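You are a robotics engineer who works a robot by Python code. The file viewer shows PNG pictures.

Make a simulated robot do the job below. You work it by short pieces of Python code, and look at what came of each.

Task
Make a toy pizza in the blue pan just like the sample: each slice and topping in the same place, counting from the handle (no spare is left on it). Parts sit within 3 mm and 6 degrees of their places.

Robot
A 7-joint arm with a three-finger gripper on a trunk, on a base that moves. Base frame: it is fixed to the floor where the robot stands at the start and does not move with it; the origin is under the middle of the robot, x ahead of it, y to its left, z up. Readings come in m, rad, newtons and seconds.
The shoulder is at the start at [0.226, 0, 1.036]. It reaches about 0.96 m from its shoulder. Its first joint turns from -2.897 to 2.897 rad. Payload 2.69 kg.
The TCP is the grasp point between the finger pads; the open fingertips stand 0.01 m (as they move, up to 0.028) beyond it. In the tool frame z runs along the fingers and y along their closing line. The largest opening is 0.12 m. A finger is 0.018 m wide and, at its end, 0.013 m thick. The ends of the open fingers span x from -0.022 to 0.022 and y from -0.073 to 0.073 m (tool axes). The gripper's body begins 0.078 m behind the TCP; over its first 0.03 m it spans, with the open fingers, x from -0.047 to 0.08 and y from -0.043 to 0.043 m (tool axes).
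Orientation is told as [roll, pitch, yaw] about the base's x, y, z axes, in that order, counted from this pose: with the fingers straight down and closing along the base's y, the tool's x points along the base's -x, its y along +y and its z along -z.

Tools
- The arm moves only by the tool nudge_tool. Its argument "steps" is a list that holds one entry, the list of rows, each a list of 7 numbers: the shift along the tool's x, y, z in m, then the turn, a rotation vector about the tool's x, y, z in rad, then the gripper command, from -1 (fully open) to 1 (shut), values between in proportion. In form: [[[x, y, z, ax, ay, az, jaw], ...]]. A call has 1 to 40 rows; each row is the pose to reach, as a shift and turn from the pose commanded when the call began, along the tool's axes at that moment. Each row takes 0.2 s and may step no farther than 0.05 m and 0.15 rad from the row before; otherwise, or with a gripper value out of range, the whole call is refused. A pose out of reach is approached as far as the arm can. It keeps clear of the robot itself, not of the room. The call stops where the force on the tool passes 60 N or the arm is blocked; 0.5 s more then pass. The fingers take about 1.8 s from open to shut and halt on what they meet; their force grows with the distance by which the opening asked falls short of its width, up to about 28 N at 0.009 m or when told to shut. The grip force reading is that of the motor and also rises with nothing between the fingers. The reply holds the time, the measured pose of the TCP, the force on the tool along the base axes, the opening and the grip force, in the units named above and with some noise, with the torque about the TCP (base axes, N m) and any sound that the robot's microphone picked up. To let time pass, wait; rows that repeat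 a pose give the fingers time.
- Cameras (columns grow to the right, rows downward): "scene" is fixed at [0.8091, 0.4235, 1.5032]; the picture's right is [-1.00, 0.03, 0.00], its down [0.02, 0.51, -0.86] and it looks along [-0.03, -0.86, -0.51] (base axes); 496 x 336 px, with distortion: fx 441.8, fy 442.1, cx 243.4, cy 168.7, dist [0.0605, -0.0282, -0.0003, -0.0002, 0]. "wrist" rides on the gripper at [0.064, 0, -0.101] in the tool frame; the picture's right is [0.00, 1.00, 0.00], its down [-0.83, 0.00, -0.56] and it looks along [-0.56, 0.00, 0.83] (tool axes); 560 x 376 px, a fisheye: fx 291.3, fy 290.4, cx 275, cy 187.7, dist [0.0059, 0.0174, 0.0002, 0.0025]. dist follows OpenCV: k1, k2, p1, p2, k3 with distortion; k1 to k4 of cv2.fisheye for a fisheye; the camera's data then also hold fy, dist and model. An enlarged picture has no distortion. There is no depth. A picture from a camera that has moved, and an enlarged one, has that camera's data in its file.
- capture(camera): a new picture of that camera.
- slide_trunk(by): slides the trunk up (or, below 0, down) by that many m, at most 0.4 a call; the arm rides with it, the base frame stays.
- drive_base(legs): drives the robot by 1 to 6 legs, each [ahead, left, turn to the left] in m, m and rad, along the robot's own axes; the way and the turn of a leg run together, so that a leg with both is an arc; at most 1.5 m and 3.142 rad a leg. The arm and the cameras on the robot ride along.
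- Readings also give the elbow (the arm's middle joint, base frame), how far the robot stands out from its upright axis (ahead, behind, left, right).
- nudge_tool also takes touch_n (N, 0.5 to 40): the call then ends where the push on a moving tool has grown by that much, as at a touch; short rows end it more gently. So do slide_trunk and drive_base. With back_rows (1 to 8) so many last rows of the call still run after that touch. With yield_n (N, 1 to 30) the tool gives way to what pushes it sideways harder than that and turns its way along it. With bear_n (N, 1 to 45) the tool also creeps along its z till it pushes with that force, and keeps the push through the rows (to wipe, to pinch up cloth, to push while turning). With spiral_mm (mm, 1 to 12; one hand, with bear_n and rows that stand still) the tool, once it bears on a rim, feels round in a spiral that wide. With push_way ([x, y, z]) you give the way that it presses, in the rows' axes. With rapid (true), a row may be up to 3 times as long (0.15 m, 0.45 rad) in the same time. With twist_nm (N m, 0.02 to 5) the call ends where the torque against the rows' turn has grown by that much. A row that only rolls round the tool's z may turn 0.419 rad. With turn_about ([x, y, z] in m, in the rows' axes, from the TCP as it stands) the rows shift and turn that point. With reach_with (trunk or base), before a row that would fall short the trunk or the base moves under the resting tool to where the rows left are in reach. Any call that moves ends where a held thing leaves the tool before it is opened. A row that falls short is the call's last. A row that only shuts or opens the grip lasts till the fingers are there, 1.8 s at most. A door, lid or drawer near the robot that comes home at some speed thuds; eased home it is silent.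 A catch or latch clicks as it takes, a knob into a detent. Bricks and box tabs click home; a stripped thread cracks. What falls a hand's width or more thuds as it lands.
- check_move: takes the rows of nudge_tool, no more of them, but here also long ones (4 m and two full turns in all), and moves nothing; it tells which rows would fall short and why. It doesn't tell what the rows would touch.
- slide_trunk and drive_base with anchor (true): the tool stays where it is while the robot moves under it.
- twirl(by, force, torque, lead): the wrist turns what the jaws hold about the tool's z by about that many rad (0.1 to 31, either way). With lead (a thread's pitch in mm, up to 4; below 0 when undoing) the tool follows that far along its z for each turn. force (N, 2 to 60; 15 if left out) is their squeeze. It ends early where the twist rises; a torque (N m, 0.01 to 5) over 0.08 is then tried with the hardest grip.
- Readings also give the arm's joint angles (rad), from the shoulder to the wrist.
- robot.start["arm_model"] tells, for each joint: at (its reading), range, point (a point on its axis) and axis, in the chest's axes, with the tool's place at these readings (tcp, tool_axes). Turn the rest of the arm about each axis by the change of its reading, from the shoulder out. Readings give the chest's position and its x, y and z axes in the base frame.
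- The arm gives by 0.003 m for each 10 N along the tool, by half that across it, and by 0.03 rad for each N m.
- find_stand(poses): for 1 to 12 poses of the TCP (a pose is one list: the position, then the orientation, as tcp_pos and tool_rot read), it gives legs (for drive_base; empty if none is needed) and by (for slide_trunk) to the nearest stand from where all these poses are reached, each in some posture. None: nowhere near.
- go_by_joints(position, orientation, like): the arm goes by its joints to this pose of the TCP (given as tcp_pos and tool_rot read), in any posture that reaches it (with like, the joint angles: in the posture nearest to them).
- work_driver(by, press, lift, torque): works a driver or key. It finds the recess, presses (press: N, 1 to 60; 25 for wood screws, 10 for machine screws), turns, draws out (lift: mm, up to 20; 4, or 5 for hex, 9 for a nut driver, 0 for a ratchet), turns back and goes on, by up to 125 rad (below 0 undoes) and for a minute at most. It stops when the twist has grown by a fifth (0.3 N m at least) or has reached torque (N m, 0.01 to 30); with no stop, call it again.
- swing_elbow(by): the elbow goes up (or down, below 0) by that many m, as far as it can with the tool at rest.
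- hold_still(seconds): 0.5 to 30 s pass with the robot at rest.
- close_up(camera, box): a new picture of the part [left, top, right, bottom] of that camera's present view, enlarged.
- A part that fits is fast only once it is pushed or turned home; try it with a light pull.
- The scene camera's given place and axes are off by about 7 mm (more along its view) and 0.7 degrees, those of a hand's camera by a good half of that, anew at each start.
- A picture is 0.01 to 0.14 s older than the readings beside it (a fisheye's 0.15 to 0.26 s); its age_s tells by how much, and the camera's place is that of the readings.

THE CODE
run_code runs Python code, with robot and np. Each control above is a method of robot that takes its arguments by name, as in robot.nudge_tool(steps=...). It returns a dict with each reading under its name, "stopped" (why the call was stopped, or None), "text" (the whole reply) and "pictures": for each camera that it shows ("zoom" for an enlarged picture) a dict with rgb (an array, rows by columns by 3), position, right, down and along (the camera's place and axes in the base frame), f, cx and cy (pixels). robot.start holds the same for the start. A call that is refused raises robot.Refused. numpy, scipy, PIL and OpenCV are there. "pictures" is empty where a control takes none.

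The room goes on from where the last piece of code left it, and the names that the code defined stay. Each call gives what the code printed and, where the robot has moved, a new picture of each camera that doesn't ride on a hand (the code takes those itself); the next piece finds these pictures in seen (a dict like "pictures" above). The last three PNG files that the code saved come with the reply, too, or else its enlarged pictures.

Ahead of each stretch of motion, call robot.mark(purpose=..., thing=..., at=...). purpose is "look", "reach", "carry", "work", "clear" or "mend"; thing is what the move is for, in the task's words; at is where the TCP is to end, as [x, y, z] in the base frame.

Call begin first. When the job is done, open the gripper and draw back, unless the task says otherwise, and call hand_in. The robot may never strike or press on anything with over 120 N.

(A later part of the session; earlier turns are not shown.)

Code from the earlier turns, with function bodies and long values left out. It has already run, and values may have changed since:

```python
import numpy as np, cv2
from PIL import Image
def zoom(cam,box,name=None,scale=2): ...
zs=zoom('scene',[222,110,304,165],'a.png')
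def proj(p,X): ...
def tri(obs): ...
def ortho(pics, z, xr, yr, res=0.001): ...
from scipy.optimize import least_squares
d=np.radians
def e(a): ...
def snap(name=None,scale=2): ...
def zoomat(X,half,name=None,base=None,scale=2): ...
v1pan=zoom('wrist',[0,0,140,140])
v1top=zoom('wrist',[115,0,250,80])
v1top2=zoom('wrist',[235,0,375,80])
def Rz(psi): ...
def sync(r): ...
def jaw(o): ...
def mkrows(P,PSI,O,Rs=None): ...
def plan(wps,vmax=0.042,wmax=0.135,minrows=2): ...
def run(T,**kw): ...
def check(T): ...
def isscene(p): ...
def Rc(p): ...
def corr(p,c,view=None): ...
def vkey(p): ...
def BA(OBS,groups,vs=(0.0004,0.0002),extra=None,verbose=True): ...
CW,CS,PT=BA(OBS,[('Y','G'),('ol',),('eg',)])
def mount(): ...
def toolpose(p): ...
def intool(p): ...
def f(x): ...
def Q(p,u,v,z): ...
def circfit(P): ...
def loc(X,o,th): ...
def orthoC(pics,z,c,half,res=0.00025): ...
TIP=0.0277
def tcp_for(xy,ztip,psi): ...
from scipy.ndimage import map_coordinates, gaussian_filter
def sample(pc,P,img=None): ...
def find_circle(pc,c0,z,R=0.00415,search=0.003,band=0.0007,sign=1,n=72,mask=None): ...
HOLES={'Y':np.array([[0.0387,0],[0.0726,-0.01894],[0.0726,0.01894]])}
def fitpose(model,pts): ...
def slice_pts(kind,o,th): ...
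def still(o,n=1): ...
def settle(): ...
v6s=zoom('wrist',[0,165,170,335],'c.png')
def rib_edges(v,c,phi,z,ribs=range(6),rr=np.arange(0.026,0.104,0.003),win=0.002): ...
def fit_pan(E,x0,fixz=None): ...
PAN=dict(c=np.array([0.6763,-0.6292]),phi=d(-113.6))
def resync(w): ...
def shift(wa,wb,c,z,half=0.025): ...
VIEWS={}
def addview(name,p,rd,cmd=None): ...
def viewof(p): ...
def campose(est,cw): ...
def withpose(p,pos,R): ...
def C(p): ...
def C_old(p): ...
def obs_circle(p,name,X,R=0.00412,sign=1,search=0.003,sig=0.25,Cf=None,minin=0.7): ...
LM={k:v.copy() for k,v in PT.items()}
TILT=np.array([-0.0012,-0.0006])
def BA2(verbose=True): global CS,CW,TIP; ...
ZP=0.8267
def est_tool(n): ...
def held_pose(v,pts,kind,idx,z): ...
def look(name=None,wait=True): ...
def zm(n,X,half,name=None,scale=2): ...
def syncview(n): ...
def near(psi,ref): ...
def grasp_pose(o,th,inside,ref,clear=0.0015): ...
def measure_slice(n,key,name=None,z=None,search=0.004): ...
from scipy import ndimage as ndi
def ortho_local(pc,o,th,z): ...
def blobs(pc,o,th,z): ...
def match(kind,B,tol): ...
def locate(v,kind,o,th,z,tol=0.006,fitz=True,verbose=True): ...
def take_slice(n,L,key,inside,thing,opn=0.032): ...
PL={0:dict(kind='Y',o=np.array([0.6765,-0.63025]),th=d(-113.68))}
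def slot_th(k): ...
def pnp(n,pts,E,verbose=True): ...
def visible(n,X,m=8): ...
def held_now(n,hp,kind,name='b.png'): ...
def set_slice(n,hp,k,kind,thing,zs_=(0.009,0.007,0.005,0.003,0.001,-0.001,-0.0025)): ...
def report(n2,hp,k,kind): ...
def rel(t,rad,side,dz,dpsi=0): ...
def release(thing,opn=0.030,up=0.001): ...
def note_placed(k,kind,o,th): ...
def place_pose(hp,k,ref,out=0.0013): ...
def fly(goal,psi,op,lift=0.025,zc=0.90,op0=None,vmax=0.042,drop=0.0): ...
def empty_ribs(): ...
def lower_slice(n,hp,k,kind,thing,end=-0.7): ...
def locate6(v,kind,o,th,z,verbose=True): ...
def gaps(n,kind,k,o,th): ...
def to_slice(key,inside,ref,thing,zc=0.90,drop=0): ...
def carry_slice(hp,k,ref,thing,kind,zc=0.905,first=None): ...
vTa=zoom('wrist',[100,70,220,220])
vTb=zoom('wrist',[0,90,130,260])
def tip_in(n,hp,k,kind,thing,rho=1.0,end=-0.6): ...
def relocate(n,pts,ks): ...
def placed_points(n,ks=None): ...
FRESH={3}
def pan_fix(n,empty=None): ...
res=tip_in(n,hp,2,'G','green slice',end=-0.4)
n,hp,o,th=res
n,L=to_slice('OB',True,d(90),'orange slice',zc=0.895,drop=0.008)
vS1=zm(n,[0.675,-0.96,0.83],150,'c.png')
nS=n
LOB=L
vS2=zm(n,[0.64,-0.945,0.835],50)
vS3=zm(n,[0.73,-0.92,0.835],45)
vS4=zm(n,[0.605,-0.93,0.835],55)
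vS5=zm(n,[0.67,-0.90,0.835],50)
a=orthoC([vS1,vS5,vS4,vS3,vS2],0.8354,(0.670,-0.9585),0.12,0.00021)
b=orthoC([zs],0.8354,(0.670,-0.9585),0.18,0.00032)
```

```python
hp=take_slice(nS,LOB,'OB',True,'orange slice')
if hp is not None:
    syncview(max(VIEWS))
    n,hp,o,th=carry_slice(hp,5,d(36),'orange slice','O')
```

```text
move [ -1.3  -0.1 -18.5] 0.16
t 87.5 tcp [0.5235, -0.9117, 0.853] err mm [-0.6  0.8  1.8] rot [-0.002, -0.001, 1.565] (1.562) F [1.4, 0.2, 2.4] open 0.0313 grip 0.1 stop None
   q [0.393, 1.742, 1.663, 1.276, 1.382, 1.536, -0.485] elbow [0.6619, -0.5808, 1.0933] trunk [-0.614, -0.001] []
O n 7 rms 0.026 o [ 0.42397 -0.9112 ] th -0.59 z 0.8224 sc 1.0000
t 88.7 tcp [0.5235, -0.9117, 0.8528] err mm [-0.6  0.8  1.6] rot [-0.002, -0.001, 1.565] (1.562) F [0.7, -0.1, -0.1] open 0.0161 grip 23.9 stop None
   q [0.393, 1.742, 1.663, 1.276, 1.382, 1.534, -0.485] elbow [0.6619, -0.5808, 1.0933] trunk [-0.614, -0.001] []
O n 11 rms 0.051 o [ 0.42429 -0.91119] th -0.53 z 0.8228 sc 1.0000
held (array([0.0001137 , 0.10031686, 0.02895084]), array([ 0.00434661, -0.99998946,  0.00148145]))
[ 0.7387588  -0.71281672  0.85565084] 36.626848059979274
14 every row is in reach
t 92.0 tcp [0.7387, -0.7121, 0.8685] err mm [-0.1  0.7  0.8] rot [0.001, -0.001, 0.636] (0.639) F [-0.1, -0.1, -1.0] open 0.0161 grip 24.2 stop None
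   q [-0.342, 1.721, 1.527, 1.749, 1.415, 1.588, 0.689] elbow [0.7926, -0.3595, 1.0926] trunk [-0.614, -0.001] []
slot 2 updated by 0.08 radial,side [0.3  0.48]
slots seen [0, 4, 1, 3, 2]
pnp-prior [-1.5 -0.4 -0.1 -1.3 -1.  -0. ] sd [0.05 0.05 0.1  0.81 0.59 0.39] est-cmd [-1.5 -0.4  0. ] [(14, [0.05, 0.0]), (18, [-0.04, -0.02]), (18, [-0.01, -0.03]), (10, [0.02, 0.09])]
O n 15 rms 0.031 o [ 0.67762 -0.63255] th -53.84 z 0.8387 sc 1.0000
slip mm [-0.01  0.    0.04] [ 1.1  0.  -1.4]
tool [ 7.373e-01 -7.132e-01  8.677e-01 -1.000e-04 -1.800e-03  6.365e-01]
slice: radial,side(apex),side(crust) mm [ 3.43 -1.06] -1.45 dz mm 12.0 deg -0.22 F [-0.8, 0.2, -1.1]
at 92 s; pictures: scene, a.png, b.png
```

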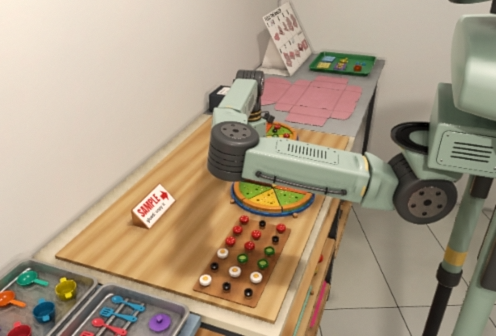

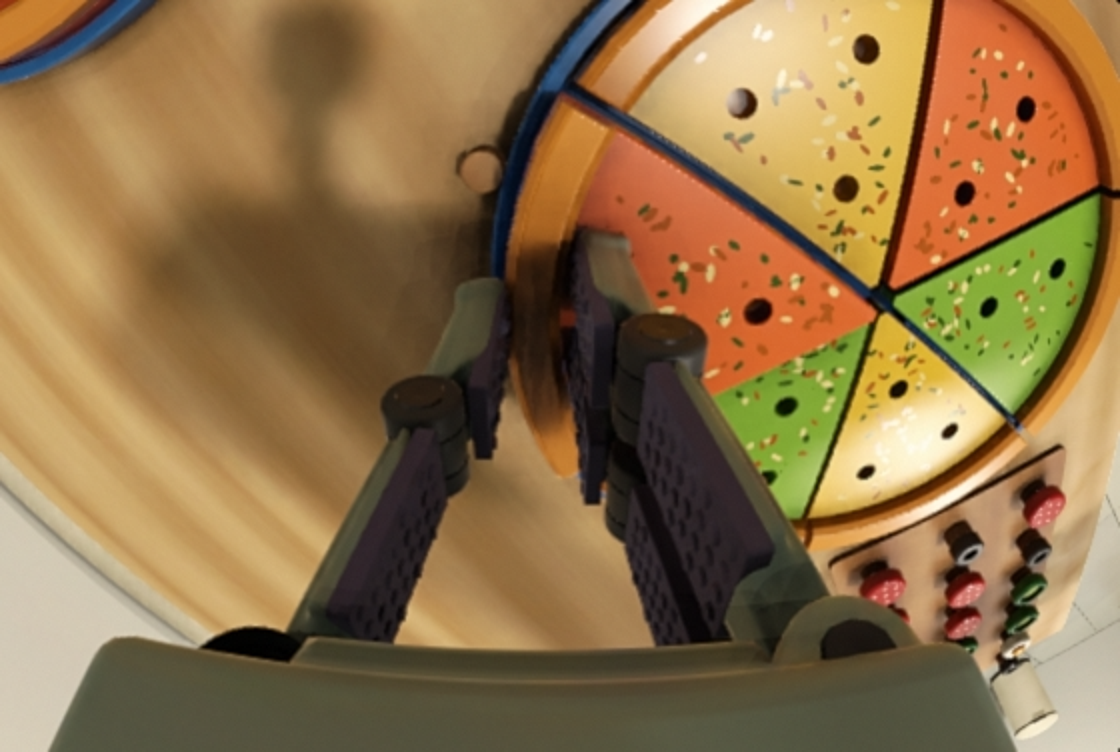

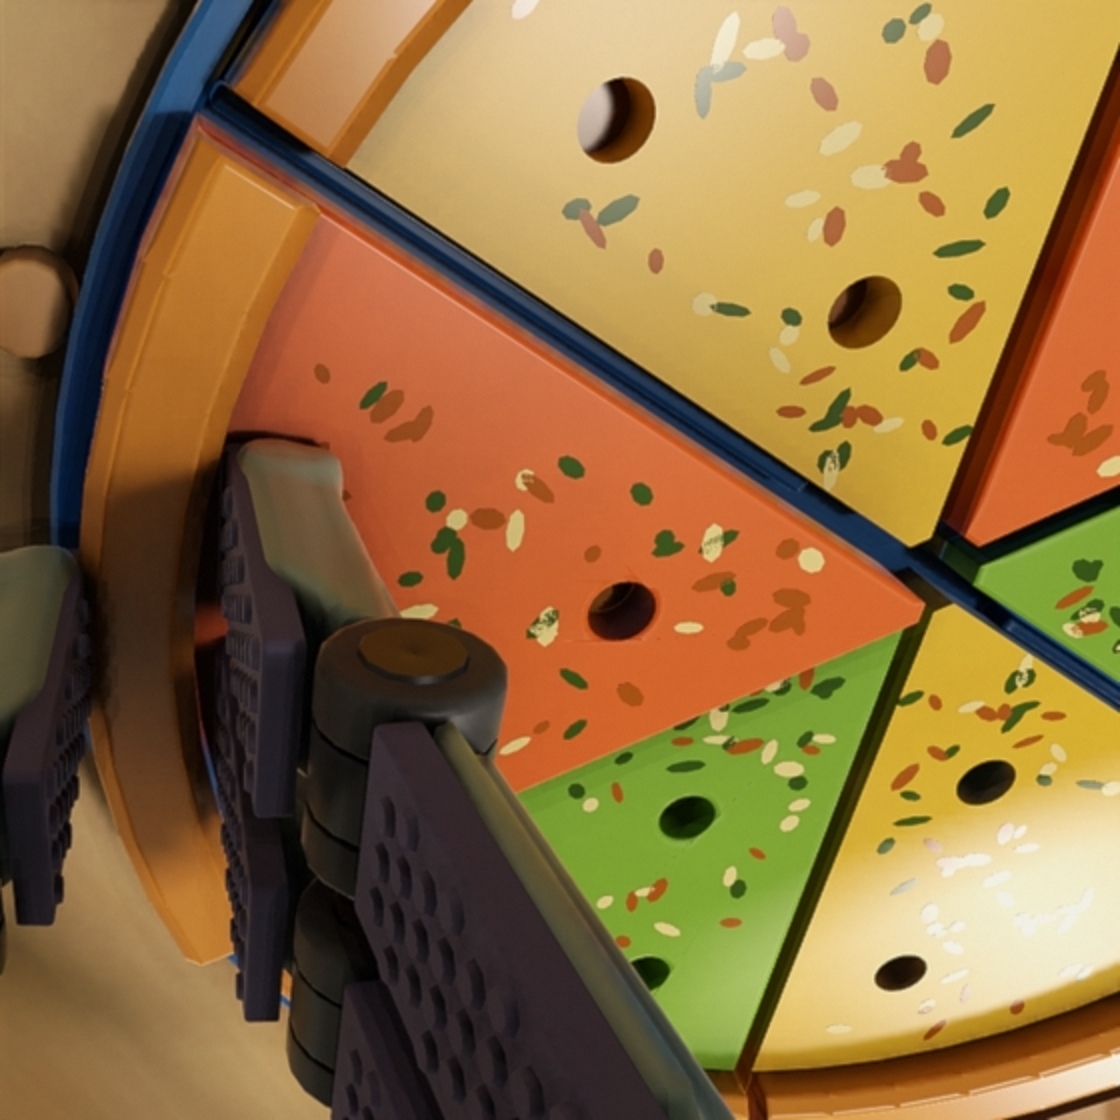

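```python
res=tip_in(n,hp,5,'O','orange slice',rho=1.25,end=-0.4)
```

```text
None [0.7381, -0.7103, 0.8561] [-0.001, 0.0, 0.639] [-0.4, 0.0, 0.1] [-0.02, 0.0, -0.01]
slots seen [0, 4, 1, 3, 2]
pnp-prior [-1.4 -0.3  0.  -1.1 -1.8 -1.9] sd [0.03 0.03 0.06 0.34 0.41 0.22] est-cmd [-0.7 -0.8  0.8] [(20, [0.06, 0.0]), (20, [-0.03, -0.01]), (20, [-0.0, -0.02]), (13, [0.02, 0.07]), (36, [-0.01, -0.0])]
O n 15 rms 0.040 o [ 0.67689 -0.63075] th -53.78 z 0.8267 sc 1.0000
slip mm [-0.09  0.08  0.03] [-0.3  0.   3.2]
tool [ 0.7365 -0.7114  0.8561 -0.0032 -0.002   0.6374]
slice: radial,side(apex),side(crust) mm [ 1.54 -0.59] -0.86 dz mm 0.03 deg -0.15 F [0.0, 0.4, 0.1]
6dof n 16 rms 0.028 roll,pitch deg [ 0.02 -0.1 ] sd [0.15 0.15]
+in from rib axis mm 2.92 bottom over floor 0.11
+out from rib axis mm 3.18 bottom over floor 0.25
-in from rib axis mm 1.68 bottom over floor 0.1
-out from rib axis mm 1.44 bottom over floor 0.22
crust foot r 111.61 h 0.26
at 96 s; pictures: scene, b.png
```

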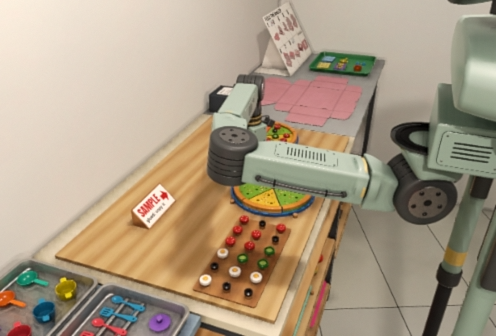

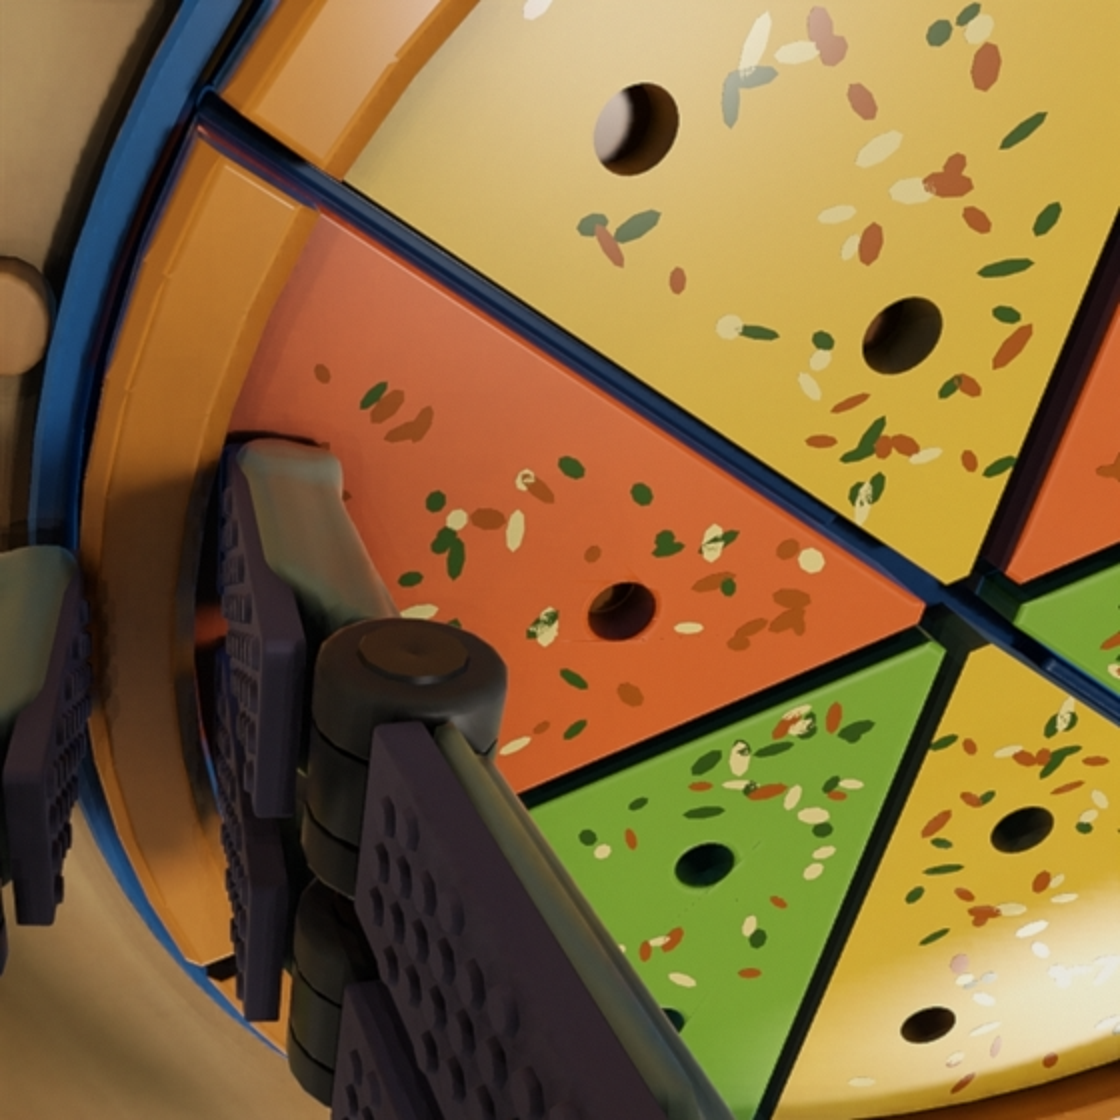

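```python
n,hp,o,th=res
release('orange slice',up=0);note_placed(5,'O',o,th);FRESH.add(5)
print({k:LM[k].round(4) for k in LM if k[:2] in('ol','eg','sa')})
a=ortho([C(v) for v in (v1top2,v1top,vTb,vTa)],0.8319,(0.655,0.875),(-0.51,-0.22),0.00022)
Image.fromarray(a).save('a.png')
z_=zoom('scene',[225,210,295,260],'b.png')
z2_=zoom('scene',[195,250,275,305],'c.png')
```

```text
t 96.3 tcp [0.738, -0.7102, 0.8563] err mm [0.8 0.3 1. ] rot [-0.001, 0.002, 0.639] (0.640) F [-0.5, -0.4, 0.5] open 0.0299 grip 0.0 stop None
   q [-0.349, 1.698, 1.534, 1.766, 1.44, 1.581, 0.679] elbow [0.7926, -0.3536, 1.0835] trunk [-0.614, -0.001] []
slots seen [0, 4, 1, 3, 2]
pnp-prior [-1.4 -0.3  0.  -1.3 -2.7 -1.9] sd [0.03 0.03 0.07 0.37 0.41 0.22] est-cmd [-0.7 -0.8  1. ] [(19, [0.06, 0.0]), (15, [-0.02, -0.01]), (19, [-0.0, -0.03]), (13, [0.0, 0.07]), (37, [-0.01, 0.0])]
O n 9 rms 0.017 o [ 0.67642 -0.62991] th -53.77 z 0.8268 sc 1.0000
placed: radial,side [ 0.59 -0.47] dz 0.07 deg -0.15
{'ol1': array([ 0.8357, -0.3219,  0.8313]), 'ol2': array([ 0.81  , -0.2613,  0.8312]), 'ol3': array([ 0.7662, -0.2428,  0.8313]), 'eg1': array([ 0.8179, -0.3628,  0.8323]), 'eg2': array([ 0.854 , -0.2805,  0.8323]), 'eg3': array([ 0.7921, -0.3025,  0.8323]), 'eg4': array([ 0.7479, -0.2833,  0.8323]), 'sa1': array([ 0.8001, -0.4043,  0.8319])}
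at 96 s; pictures: scene, a.png, b.png, c.png
```

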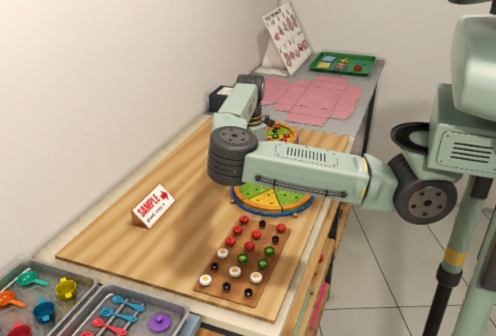

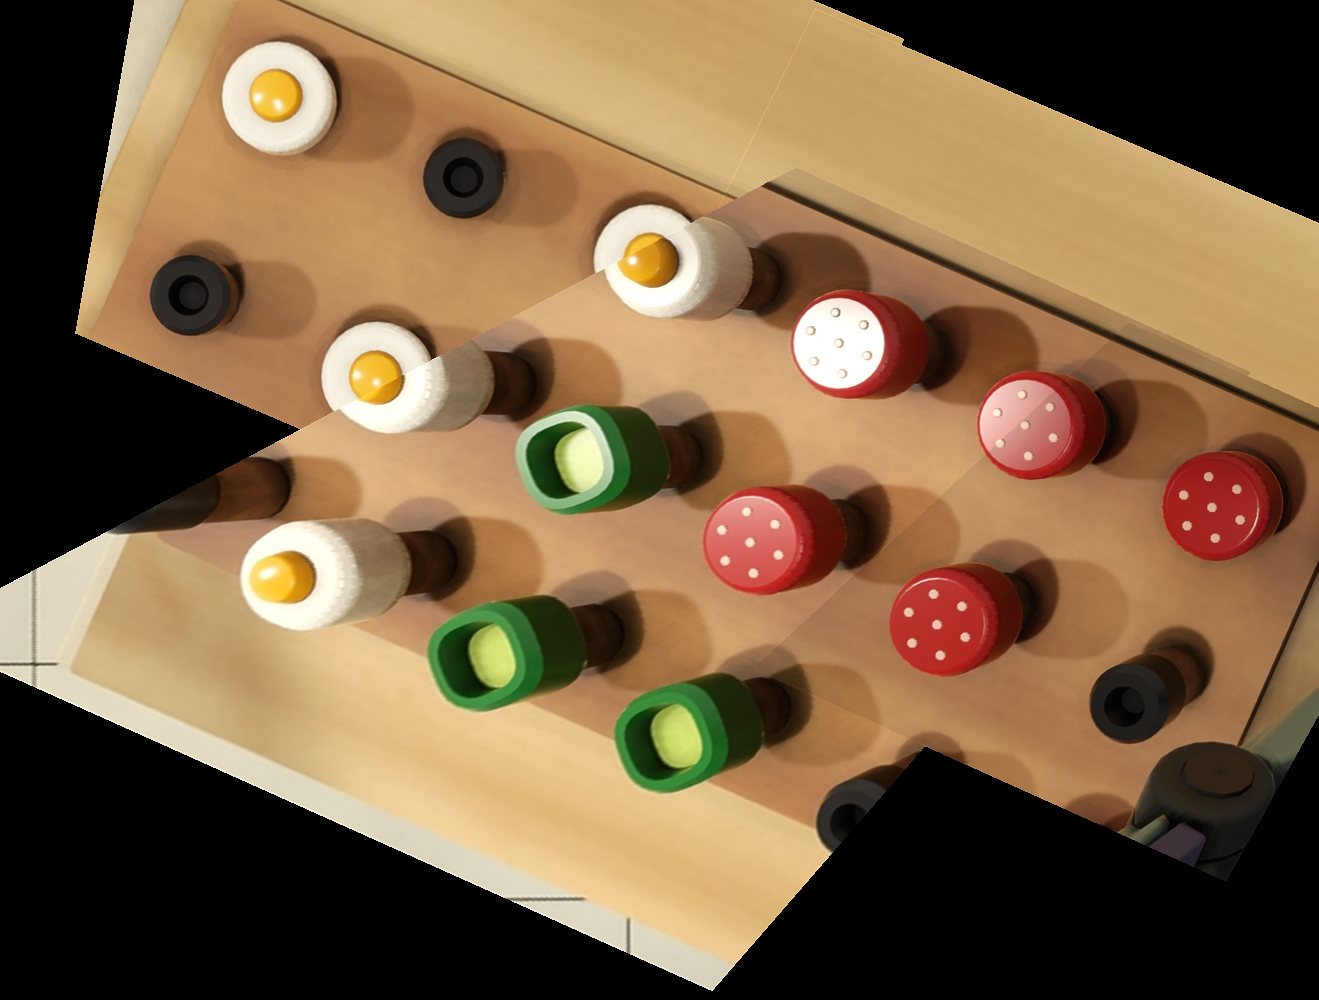

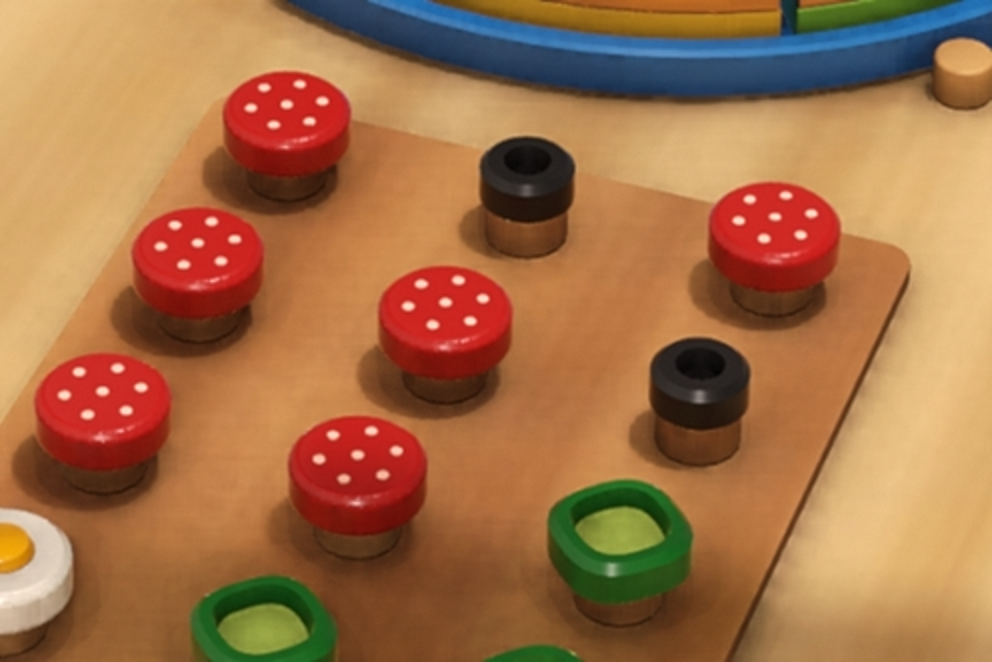

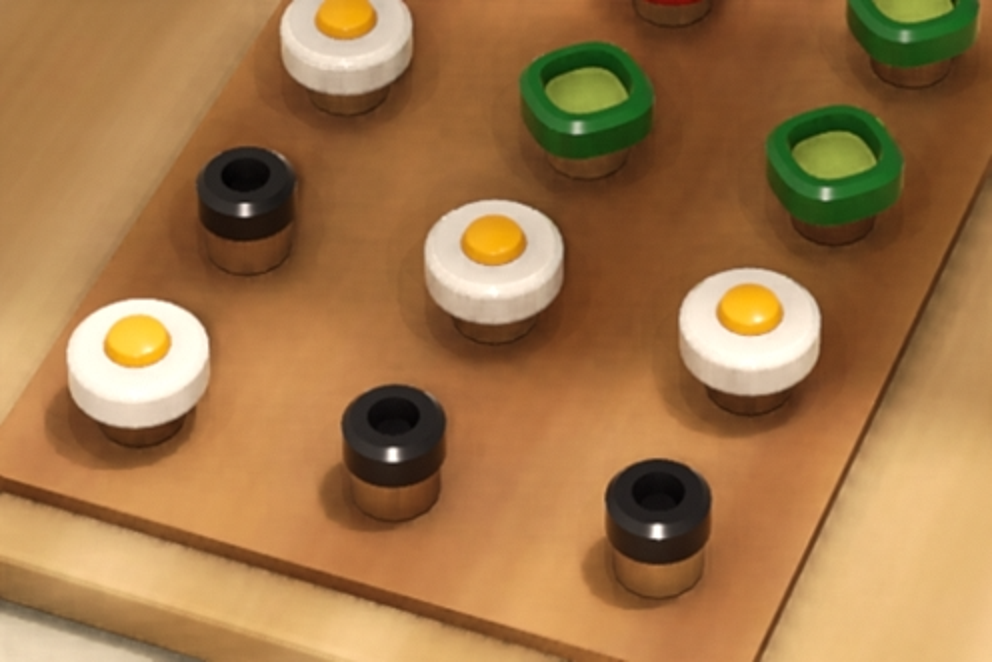

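```python
WID={'sal':0.024,'egg':0.025,'oli':0.018,'pep':0.0225}
RAD={'sal':0.012,'egg':0.0125,'oli':0.009,'pep':0.0127}
RECIPE={(0,0):'sal',(0,1):'oli',(0,2):'oli',(1,0):'oli',(1,1):'egg',(2,0):'oli',(2,1):'sal',(3,0):'pep',(3,1):'sal',(3,2):'sal',(4,0):'sal',(4,1):'egg',(5,0):'egg',(5,1):'pep'}
def hole(key): k,i=key;return slice_pts(PL[k]['kind'],PL[k]['o'],PL[k]['th'])[i]
# check the recipe on the sample: project the expected toppings into the rectified sample
im=orthoC([zs],0.8354,(0.6747,-0.9617),0.14,0.00028)
for (k,i),kind in RECIPE.items():
    t=d(-23.5-60*k);a,b=HOLES[PL[k]['kind']][i];X=(a+0.0015)*e(t)+b*e(t+np.pi/2)
    c=(int(500-X[1]/0.00028),int(500-X[0]/0.00028));cv2.circle(im,c,int(RAD[kind]/0.00028),(255,255,255),1);cv2.putText(im,'%s%d%d'%(kind,k,i),(c[0]-25,c[1]-45),0,0.6,(0,0,255),2)
Image.fromarray(im).save('a.png')
def footprint(c,psi,w,g,xo,t=0.0135):
    ex,ey=-e(psi),e(psi+np.pi/2);P=[]
    for x0,x1,s in [(-0.009,0.009,-1),(0.004,0.022,1),(-0.022,-0.004,1)]:
        xs=np.linspace(x0,x1,7);ys=np.linspace(w/2,w/2+g+t,6)
        for x in xs:
            for y in (ys if x in (x0,x1) else ys[[0,-1]]): P.append(c+(x-xo)*ex+s*y*ey)
    return np.array(P)
def clear_pan(key,psi,xo,placed,g=0.0017):
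    P=footprint(hole(key),psi,WID[RECIPE[key]],g,xo)
    cl=(0.0958+0.0005-np.linalg.norm(P-PAN['c'],axis=1)).min()
    for q in placed: cl=min(cl,(np.linalg.norm(P-hole(q),axis=1)-RAD[RECIPE[q]]).min())
    return cl
psis=np.radians(np.arange(-60,240,2))
for key,kind in RECIPE.items():
    out=[]
    for placed in ([],[q for q in RECIPE if q!=key and q[1]>0],[q for q in RECIPE if q!=key]):
        for xos in ([0],[0.0065,-0.0065]):
            b=max((clear_pan(key,p,xo,placed),np.degrees(p),xo) for p in psis for xo in xos);out.append('%5.1f@%4d/%+d'%(b[0]*1e3,round(b[1]),np.sign(b[2])))
    print(key,kind,'%.1f'%(np.linalg.norm(hole(key)-PAN['c'])*1e3),' | '.join(out))
```

```text
(0, 0) sal 39.8  34.8@  48/+0 |  40.2@  50/+1 |   7.9@  48/+0 |  14.2@  48/+1 |   6.2@  44/+0 |   5.9@  36/+1
(0, 1) oli 76.1   1.4@  32/+0 |   7.3@  34/+1 |   1.4@  32/+0 |   3.6@ 238/-1 |   1.4@  32/+0 |   2.9@  48/+1
(0, 2) oli 76.3   0.9@  60/+0 |   7.0@  62/+1 |   0.9@  60/+0 |   4.8@  68/+1 |  -0.1@  66/+0 |  -1.2@  88/+1
(1, 0) oli 43.7  32.7@ -14/+0 |  38.2@ -12/+1 |  10.3@ -14/+0 |  15.6@ 212/-1 |  10.3@ -14/+0 |  11.6@ -26/+1
(1, 1) egg 77.7  -0.9@ -10/+0 |   5.2@  -8/+1 |  -0.9@ -10/+0 |   5.2@  -8/+1 |  -0.9@ -10/+0 |   1.3@ 192/-1
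(2, 0) oli 47.1  29.3@ 146/+0 |  35.0@ 144/-1 |   9.8@ -42/+0 |  15.0@ -48/+1 |   9.7@ 178/+0 |   9.8@ 166/-1
(2, 1) sal 77.0  -0.0@ 156/+0 |   6.0@ -56/+1 |  -0.0@ 156/+0 |   6.0@ -56/+1 |  -0.0@ 156/+0 |   5.7@ 154/-1
(3, 0) pep 38.8  36.0@  86/+0 |  41.5@ 230/+1 |   4.8@  86/+0 |  11.3@  86/-1 |   4.8@  86/+0 |   6.4@  96/-1
(3, 1) sal 75.2   1.7@  68/+0 |   7.5@ 216/+1 |   0.7@ 212/+0 |   0.9@ 198/+1 |   0.7@ 212/+0 |  -1.6@ 238/+1
(3, 2) sal 75.4   1.5@  98/+0 |   7.6@  96/-1 |   0.9@ 100/+0 |   1.0@ 116/-1 |   0.9@ 100/+0 |  -1.5@  74/-1
(4, 0) sal 46.3  28.9@  24/+0 |  34.6@ 170/+1 |  10.3@ 202/+0 |  15.5@ 196/+1 |   4.0@  44/+0 |   5.0@ 208/-1
(4, 1) egg 76.2   0.4@ 182/+0 |   6.6@ 184/+1 |   0.4@ 182/+0 |   3.2@  36/-1 |   0.4@  36/+0 |   3.2@  28/-1
(5, 0) egg 42.9  31.7@ 108/+0 |  37.2@ 110/+1 |  11.2@ -38/+0 |  16.4@ -34/-1 |   5.7@ -28/+0 |   5.3@ -28/-1
(5, 1) pep 76.9   0.1@ 108/+0 |   6.3@ 110/+1 |   0.1@ 108/+0 |   6.3@ 110/+1 |  -1.1@ -40/+0 |   0.1@ -54/-1
at 96 s; pictures: a.png
```

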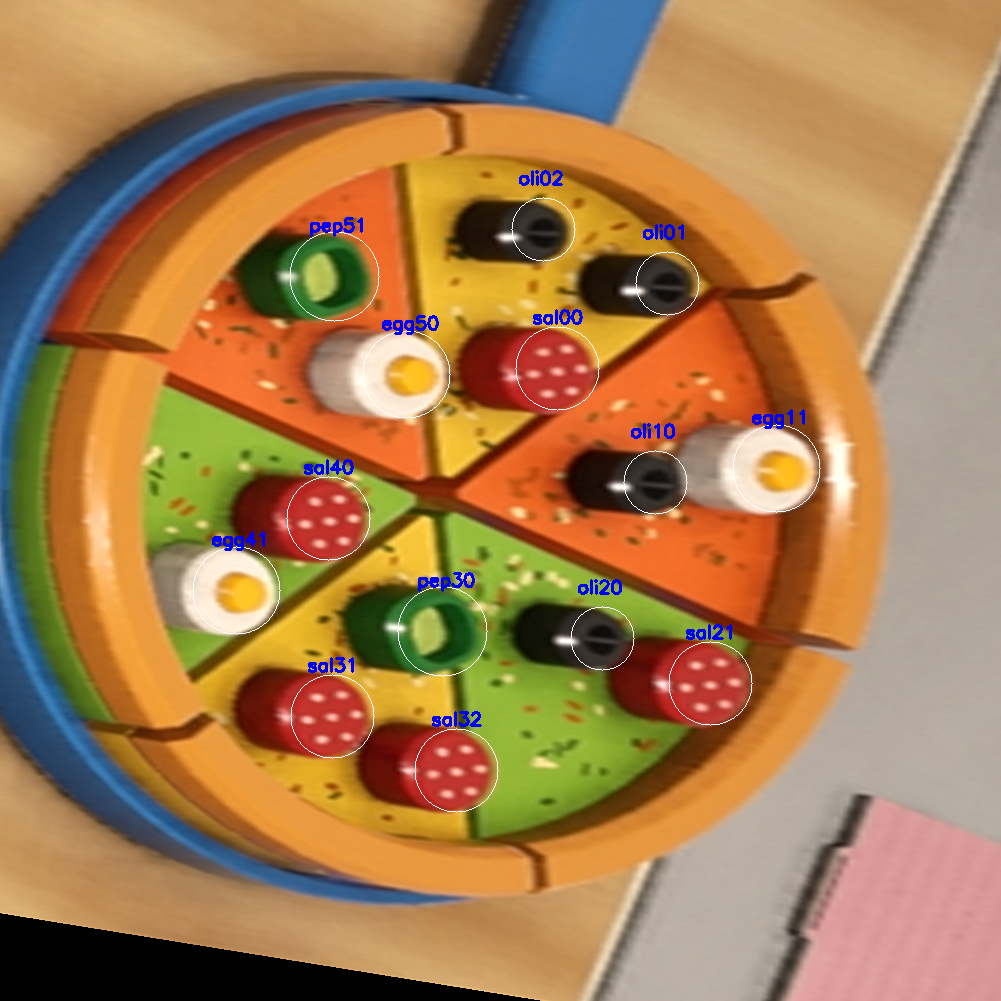

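```python
def clear_pan(key,psi,xo,placed,g=0.0006,det=False):
    P=footprint(hole(key),psi,WID[RECIPE[key]],g,xo,t=0.013)
    cl=[(0.0952-np.linalg.norm(P-PL[key[0]]['o'],axis=1)).min()]
    for q in placed: cl.append((np.linalg.norm(P-hole(q),axis=1)-RAD[RECIPE[q]]).min())
    return cl if det else min(cl)
# board grid
ec=e(d(-113.5));er_=e(d(-23.5));B00=np.array([0.7662,-0.2428])
KINDS=[['oli','egg','pep','pep','oli','sal'],['oli','egg','pep','sal','sal','oli'],['egg','oli','egg','sal','sal','sal']]
BOARD={(i,j):B00+0.048*i*er_+0.045*j*ec for i in range(3) for j in range(6)}
print({k:(BOARD[k]-LM[m][:2]).round(4) for k,m in [((2,1),'ol1'),((1,0),'ol2'),((2,3),'sa1'),((2,0),'eg2'),((0,1),'eg4')]})
def clear_board(b,psi,xo,left,g=0.0035):
    P=footprint(BOARD[b],psi,WID[KINDS[b[0]][b[1]]],g,xo,t=0.013)
    return min((np.linalg.norm(P-BOARD[q],axis=1)-RAD[KINDS[q[0]][q[1]]]).min() for q in left if q!=b)
psis=np.radians(np.arange(-70,226,1))
def windows(key,placed,xos=(0,0.0055,-0.0055),thr=0.002):
    s=''
    for xo in xos:
        c=np.array([clear_pan(key,p,xo,placed) for p in psis]);lab,nl=ndi.label(c>thr)
        for i in range(1,nl+1):
            m=lab==i;s+=' [%+.1f: %d..%d best %.1f@%d]'%(xo*1e3,np.degrees(psis[m][0]).round(),np.degrees(psis[m][-1]).round(),c[m].max()*1e3,np.degrees(psis[m][c[m].argmax()]).round())
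    return s
for key,placed in [((3,1),[]),((3,2),[]),((3,1),[(3,2)]),((3,2),[(3,1)]),((4,1),[(3,1),(3,2)]),((2,1),[(3,1),(3,2)]),((1,1),[(2,1)]),((5,1),[]),((0,2),[(5,1),(1,1)]),((0,1),[(5,1),(1,1),(0,2)]),((0,1),[(5,1),(1,1)]),((0,2),[(5,1),(1,1),(0,1)]),((0,2),[(0,1)]),((5,1),[(0,1),(0,2)])]:
    print(key,RECIPE[key],placed,windows(key,placed,xos=(0,0.0055,-0.0055,0.003,-0.003) if len(placed)==1 and key[0]==3 else (0,0.0055,-0.0055),thr=0.001))
```

```text
{(2, 1): array([ 0.0006, -0.0005]), (1, 0): array([ 0.0002, -0.0007]), (2, 3): array([ 0.0003, -0.0006]), (2, 0): array([ 0.0002, -0.0005]), (0, 1): array([ 0.0004, -0.0008])}
(3, 1) sal []  [+5.5: 199..225 best 6.1@215] [-5.5: 55..84 best 6.0@68]
(3, 2) sal []  [-5.5: 84..114 best 6.0@97]
(3, 1) sal [(3, 2)]  [+5.5: 199..199 best 1.1@199]
(3, 2) sal [(3, 1)]  [-5.5: 113..114 best 1.2@113] [-3.0: 107..107 best 1.1@107]
(4, 1) egg [(3, 1), (3, 2)]  [+5.5: 172..192 best 2.7@177] [-5.5: 26..46 best 4.6@35]
(2, 1) sal [(3, 1), (3, 2)]  [+5.5: -69..-48 best 4.6@-58] [-5.5: 146..167 best 4.7@156]
(1, 1) egg [(2, 1)]  [+5.5: -21..0 best 4.8@-10] [-5.5: 193..214 best 4.8@203]
(5, 1) pep []  [+5.5: 96..120 best 5.1@109] [-5.5: -48..-23 best 5.1@-36]
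(0, 2) oli [(5, 1), (1, 1)]  [+0.0: 57..61 best 1.5@59] [+5.5: 39..80 best 6.4@61] [-5.5: -70..-57 best 4.1@-70]
(0, 1) oli [(5, 1), (1, 1), (0, 2)]  [+0.0: 28..31 best 1.4@30] [+5.5: 10..50 best 3.9@22]
(0, 1) oli [(5, 1), (1, 1)]  [+0.0: 28..31 best 1.4@30] [+5.5: 10..50 best 6.5@31]
(0, 2) oli [(5, 1), (1, 1), (0, 1)]  [+0.0: 57..61 best 1.5@59] [+5.5: 39..80 best 6.2@61] [-5.5: -70..-57 best 3.9@-69]
(0, 2) oli [(0, 1)]  [+0.0: 57..61 best 1.5@59] [+5.5: 39..80 best 6.2@61] [-5.5: -70..-57 best 3.9@-69]
(5, 1) pep [(0, 1), (0, 2)]  [+5.5: 96..120 best 5.1@109] [-5.5: -48..-23 best 5.1@-36]
at 96 s; pictures: none, as the robot has not moved
```

```python
BOARD={k:v+np.array([-0.0003,0.0006]) for k,v in BOARD.items()}
ps=np.arange(-38.6,200,5.0)   # degrees; includes 21.4 and 111.4
XOS=[0,0.0055,-0.0055];keys=list(RECIPE);bks=[b for b in BOARD if b not in[(0,5),(0,4),(0,3)]];allb=list(BOARD)
ps=np.arange(-38.6,200,2.5)
CP={}
for key in keys:
    CP[key]=np.array([[clear_pan(key,d(p),xo,keys,det=True) for p in ps] for xo in XOS])
CB={}
for b in bks:
    CB[b]=np.array([[[ (np.linalg.norm(footprint(BOARD[b],d(p),WID[KINDS[b[0]][b[1]]],0.003,xo,t=0.013)-BOARD[q],axis=1)-RAD[KINDS[q[0]][q[1]]]).min() if q!=b else 1 for q in allb] for p in ps] for xo in XOS])
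DP_=np.abs(ps[:,None]-ps[None,:])
def modok(m): x=(DP_+m/2)%m-m/2;return np.abs(x)<0.1
MOD={'sal':modok(60),'pep':modok(90)&(np.abs((ps-21.4+45)%90-45)<0.1)[:,None],'egg':np.ones_like(DP_,bool),'oli':np.ones_like(DP_,bool)}
def evalplan(order,src,det=False):
    cost=np.abs(ps-36.6);placed=[];left=set(allb);back=[]
    for key in order:
        b=src[key];cp=CP[key][:,:,[0]+[1+keys.index(q) for q in placed]].min(2)*1e3;cb=CB[b][:,:,[allb.index(q) for q in left]].min(2)*1e3
        pen_p=np.where(cp<0.5,1e4,60*np.maximum(0,4.5-cp)**1.5);pen_b=np.where(cb<1,1e4,40*np.maximum(0,4-cb)**1.5)
        pen_p[1:]+=25
        A=cost[:,None]+DP_*1.0;a=A.argmin(0);c1=A.min(0)
        M=c1[None,:,None]+pen_b[:,:,None]+np.where(MOD[RECIPE[key]],DP_*1.1,1e4)[None]+pen_p[:,None,:]
        M=M.reshape(-1,len(ps));j=M.argmin(0);cost=M.min(0);back.append((a,j,cp,cb));placed.append(key);left.discard(b)
    if not det: return cost.min()
    k=cost.argmin();out=[]
    for key,(a,j,cp,cb) in zip(order[::-1],back[::-1]):
        xi,pi=divmod(j[k],len(ps));out.append((key,RECIPE[key],src[key],round(ps[pi],1),round(ps[k],1),XOS[xi],round(cb[xi,pi],1),round(cp[xi,k],1)));k=a[pi]
    return out[::-1]
rng=np.random.default_rng(0);import time
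best=None;t0=time.time()
while time.time()-t0<100:
    order=[keys[i] for i in rng.permutation(14)];order.sort(key=lambda k:k[1]==0)
    pools={kd:[bks[i] for i in rng.permutation(len(bks)) if KINDS[bks[i][0]][bks[i][1]]==kd] for kd in WID}
    def mk(pools): 
        it={kd:iter(v) for kd,v in pools.items()};return {k:next(it[RECIPE[k]]) for k in keys}
    c=evalplan(order,mk(pools))
    for it in range(5000):
        o2=list(order);p2={k:list(v) for k,v in pools.items()}
        if rng.random()<0.6: o2.insert(rng.integers(14),o2.pop(rng.integers(14)))
        else:
            kd=list(WID)[rng.integers(4)];i,j=rng.integers(len(p2[kd]),size=2);p2[kd][i],p2[kd][j]=p2[kd][j],p2[kd][i]
        c2=evalplan(o2,mk(p2))
        if c2<c+rng.exponential(40*(1-it/5000)+1): order,pools,c=o2,p2,c2
        if best is None or c<best[0]: best=(c,list(order),mk(pools))
        if time.time()-t0>100: break
    print(round(c))
PLAN=evalplan(best[1],best[2],True);print(best[0])
for x in PLAN: print(x[:3],[float(y) for y in x[3:]])
```

```text
982
888
888
890
1287
888.4557419773286
((0, 1), 'oli', (0, 0)) [38.9, 38.9, 0.0055, 10.2, 5.0]
((3, 1), 'sal', (1, 3)) [63.9, 63.9, -0.0055, 7.3, 4.7]
((4, 1), 'egg', (0, 1)) [33.9, 33.9, -0.0055, 10.7, 4.4]
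((3, 0), 'pep', (0, 2)) [21.4, 21.4, -0.0055, 5.2, 9.0]
((2, 0), 'oli', (1, 0)) [-8.6, -8.6, 0.0, 6.2, 9.0]
((1, 1), 'egg', (1, 1)) [-8.6, -8.6, 0.0055, 4.3, 4.7]
((1, 0), 'oli', (2, 1)) [-8.6, -8.6, 0.0, 6.0, 8.4]
((0, 2), 'oli', (1, 5)) [53.9, 53.9, 0.0055, 4.4, 4.7]
((4, 0), 'sal', (2, 3)) [53.9, 53.9, 0.0, 9.5, 4.8]
((3, 2), 'sal', (2, 5)) [98.9, 98.9, 0.0, 17.0, 1.0]
((5, 1), 'pep', (1, 2)) [111.4, 111.4, 0.0055, 18.6, 4.5]
((5, 0), 'egg', (2, 0)) [111.4, 111.4, 0.0, 42.0, 9.8]
((0, 0), 'sal', (2, 4)) [133.9, 133.9, 0.0055, 4.8, 4.4]
((2, 1), 'sal', (1, 4)) [156.4, 156.4, -0.0055, 23.8, 4.5]
at 96 s; pictures: none, as the robot has not moved
```

```python
ZT=0.8319
DOT=np.array([[0,0]]+[0.0066*e(d(60*i)) for i in range(6)])
def find_dots(pc,c,z,ang=d(-113.5),search=0.0035):
    """salami: returns centre, angle, scale, pixel list, model idx"""
    res=0.0001;g=np.arange(-0.014,0.014,res);X,Y=np.meshgrid(g,g,indexing='ij')
    I=sample(pc,np.stack([X.ravel()+c[0],Y.ravel()+c[1],np.full(X.size,z)],1)).reshape(X.shape+(3,))
    G_=np.log(I[...,1]+15);F=gaussian_filter(G_,5)-gaussian_filter(G_,14)
    best=None;gs=np.arange(-search,search,0.0002);A,B=np.meshgrid(gs,gs,indexing='ij')
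    for da in np.radians(np.arange(-12,13,3)):
        M=DOT@np.array([e(ang+da),e(ang+da+np.pi/2)])
        S_=np.sort([map_coordinates(F,[(A+m[0]-g[0])/res,(B+m[1]-g[0])/res],order=1) for m in M],axis=0)[1:5].sum(0);k=np.unravel_index(S_.argmax(),S_.shape)
        if best is None or S_[k]>best[0]: best=(S_[k],np.array([A[k],B[k]]),M)
    P=[];idx=[]
    for i,m in enumerate(best[2]+best[1]):
        for _ in range(3):
            rr=np.hypot(X-m[0],Y-m[1]);bg=np.median(G_[(rr>0.0017)&(rr<0.0022)]);wv=(G_-bg)*(rr<0.0017);pk=np.percentile(wv[rr<0.0007],80)
            if pk<0.12: break
            mm=wv>0.5*pk;m=np.array([X[mm].mean(),Y[mm].mean()])
        else:
            if 2.2<mm.sum()*res**2*1e6<5.5: P.append(m+c[:2]);idx.append(i)
    if len(P)<4: return None
    P=np.array(P);o,th,sc=fitpose(DOT[idx],P);er=np.linalg.norm(o+sc*DOT[idx]@np.array([e(th),e(th+np.pi/2)])-P,axis=1)
    if er.max()>0.0002:
        ok=er<np.sort(er)[-1];P=P[ok];idx=list(np.array(idx)[ok])
        if len(P)<4: return None
        o,th,sc=fitpose(DOT[idx],P);er=np.linalg.norm(o+sc*DOT[idx]@np.array([e(th),e(th+np.pi/2)])-P,axis=1)
        if er.max()>0.0002: return None
    return dict(c=o,th=th,sc=sc,uv=proj(pc,np.c_[P,np.full(len(P),z)]),idx=idx,rms=er.mean())
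TOP={}
for b in [(2,3),(2,4),(2,5),(1,3),(1,4),(0,5)]:
    ob=[]
    for v in (vTa,vTb,v1top,v1pan):
        uv=proj(C(v),np.r_[BOARD[b],ZT])[0]
        if uv.min()<30 or uv.max()>530: continue
        f_=find_dots(C(v),BOARD[b],ZT)
        if f_: ob.append((C(v),*proj(C(v),np.r_[f_['c'],ZT])[0]));print(b,viewof(v),((f_['c']-BOARD[b])*1e3).round(2),round(np.degrees(f_['th']),1),round(f_['sc'],4),len(f_['idx']))
    if len({tuple(o[0]['position']) for o in ob})>1: X,er=tri(ob);TOP[b]=X;print('   ',X.round(5),np.round(er,5))
```

```text
(2, 3) 1 [-0.03  0.12] -113.6 1.0304 7
(2, 4) 28 [-0.67  0.18] -113.7 1.0293 5
(2, 4) 1 [-0.11  0.17] -113.6 1.0296 7
    [ 0.78177 -0.44538  0.83188] [0.00028 0.00028]
(2, 5) 28 [-0.76  0.29] -113.8 1.0284 7
(2, 5) 1 [-0.2   0.22] -113.7 1.0303 7
(2, 5) 1 [-0.27  0.2 ] -113.7 1.0299 7
    [ 0.76382 -0.48659  0.83196] [0.00035 0.00021 0.00014]
(1, 3) 28 [-0.33  0.25] -113.7 1.0309 7
(1, 3) 1 [0.03 0.22] -113.6 1.0301 7
    [ 0.75594 -0.38493  0.83191] [0.00017 0.00017]
(1, 4) 28 [-0.48  0.37] -113.8 1.0284 7
(1, 4) 28 [-0.46  0.35] -113.7 1.0294 7
(1, 4) 1 [-0.05  0.24] -113.5 1.0293 7
    [ 0.73785 -0.42617  0.83201] [0.00014 0.00012 0.00027]
(0, 5) 1 [-0.15  0.37] -113.7 1.0303 7
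at 96 s; pictures: none, as the robot has not moved
```

```python
DOT=DOT*1.03
BOARD={k:v+np.array([-0.0001,0.0002]) for k,v in BOARD.items()}
LEFT=set(BOARD);DONE=[]
def pnp(n,pts,E=(),verbose=True,sig=0.00012):
    V_=VIEWS[n];pr=V_['prior']
    def f(x,det=False):
        pos,R=campose(x,CW);res=[np.zeros(0)];D=[]
        for p,X,uv in pts:
            rng=np.linalg.norm(X-pos,axis=1)[:,None];rr=(proj(withpose(p,pos,R),X)-uv)/p['f']*rng/sig;res.append(rr.ravel());D.append((len(X),(rr.mean(0)*sig*1e3).round(2).tolist()))
        dv=x-pr;dv[5]=(dv[5]+np.pi)%(2*np.pi)-np.pi
        res+=[dv[:3]/0.0008,dv[3:]/0.0016,(x[3:5]-TILT)/0.003]
        return D if det else np.concatenate(res)
    s=least_squares(f,V_['est'],x_scale=1e-3,loss='soft_l1');V_['est']=s.x
    sd=np.sqrt(np.diag(np.linalg.inv(s.jac.T@s.jac)))
    if verbose: print('pnp-prior',((s.x-pr)*1e3).round(1),'sd',(sd[:3]*1e3).round(2),'est-cmd',((s.x[:3]-V_['cmd'][:3])*1e3).round(1),'tilt',(s.x[3:5]*1e3).round(1),f(s.x,True))
def board_fix(n,skip=None):
    pts=[]
    for b in sorted(LEFT):
        if KINDS[b[0]][b[1]]!='sal' or b==skip: continue
        X=np.r_[BOARD[b],ZT]
        if not visible(n,X,15): continue
        v=zm(n,X,48);f_=find_dots(C(v),BOARD[b],ZT)
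        if f_: M=DOT[f_['idx']]@np.array([e(d(-113.6)),e(d(-23.6))])+BOARD[b];pts.append((v,np.c_[M,np.full(len(M),ZT)],f_['uv']))
    pnp(n,pts,sig=0.0003);return len(pts)
def tool_for(c,psi,xo,ztip): return np.r_[c+xo*e(psi)-(0.00035*e(psi+np.pi/2) if xo==0 else 0),ztip+TIP]
NAME={'sal':'salami topping','egg':'egg topping','oli':'olive topping','pep':'pepper topping'}
def to_topping(step,zc=0.885,pre=None):
    key,kind,b,p1,p2,xo=step[:6];psi=d(p1)
    G=tool_for(BOARD[b],psi,xo,0.8250)
    T=fly(G+[0,0,0.017],psi,WID[kind]+0.007,lift=0.02,zc=zc);c=check(T);print(len(T),c);assert 'every row' in c
    robot.mark(purpose='reach',thing=NAME[kind],at=list(map(float,G)))
    run(T);n,w=look('a.png');board_fix(n);v=zm(n,np.r_[BOARD[b],ZT],55,'b.png')
    return n,v
step=PLAN[0]
n,v=to_topping(step)
z_=zoom('scene',[190,220,300,305],'c.png')
```

```text
13 every row is in reach
t 99.3 tcp [0.771, -0.2368, 0.8714] err mm [0.9 1.7 1.7] rot [-0.006, 0.003, 0.678] (0.679) F [0.2, -0.2, 0.5] open 0.025 grip 0.0 stop None
   q [-1.763, 1.597, 1.37, 2.351, 1.408, 1.689, 1.457] elbow [0.5489, 0.0443, 1.0557] trunk [-0.614, -0.001] []
pnp-prior [-0.8 -0.  -0.5  0.6  0.3 -0.4] sd [0.43 0.5  0.6 ] est-cmd [-0.4  0.5  0.7] tilt [-2.2 -1.9] [(7, [0.0, -0.01])]
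at 100 s; pictures: scene, a.png, b.png, c.png
```

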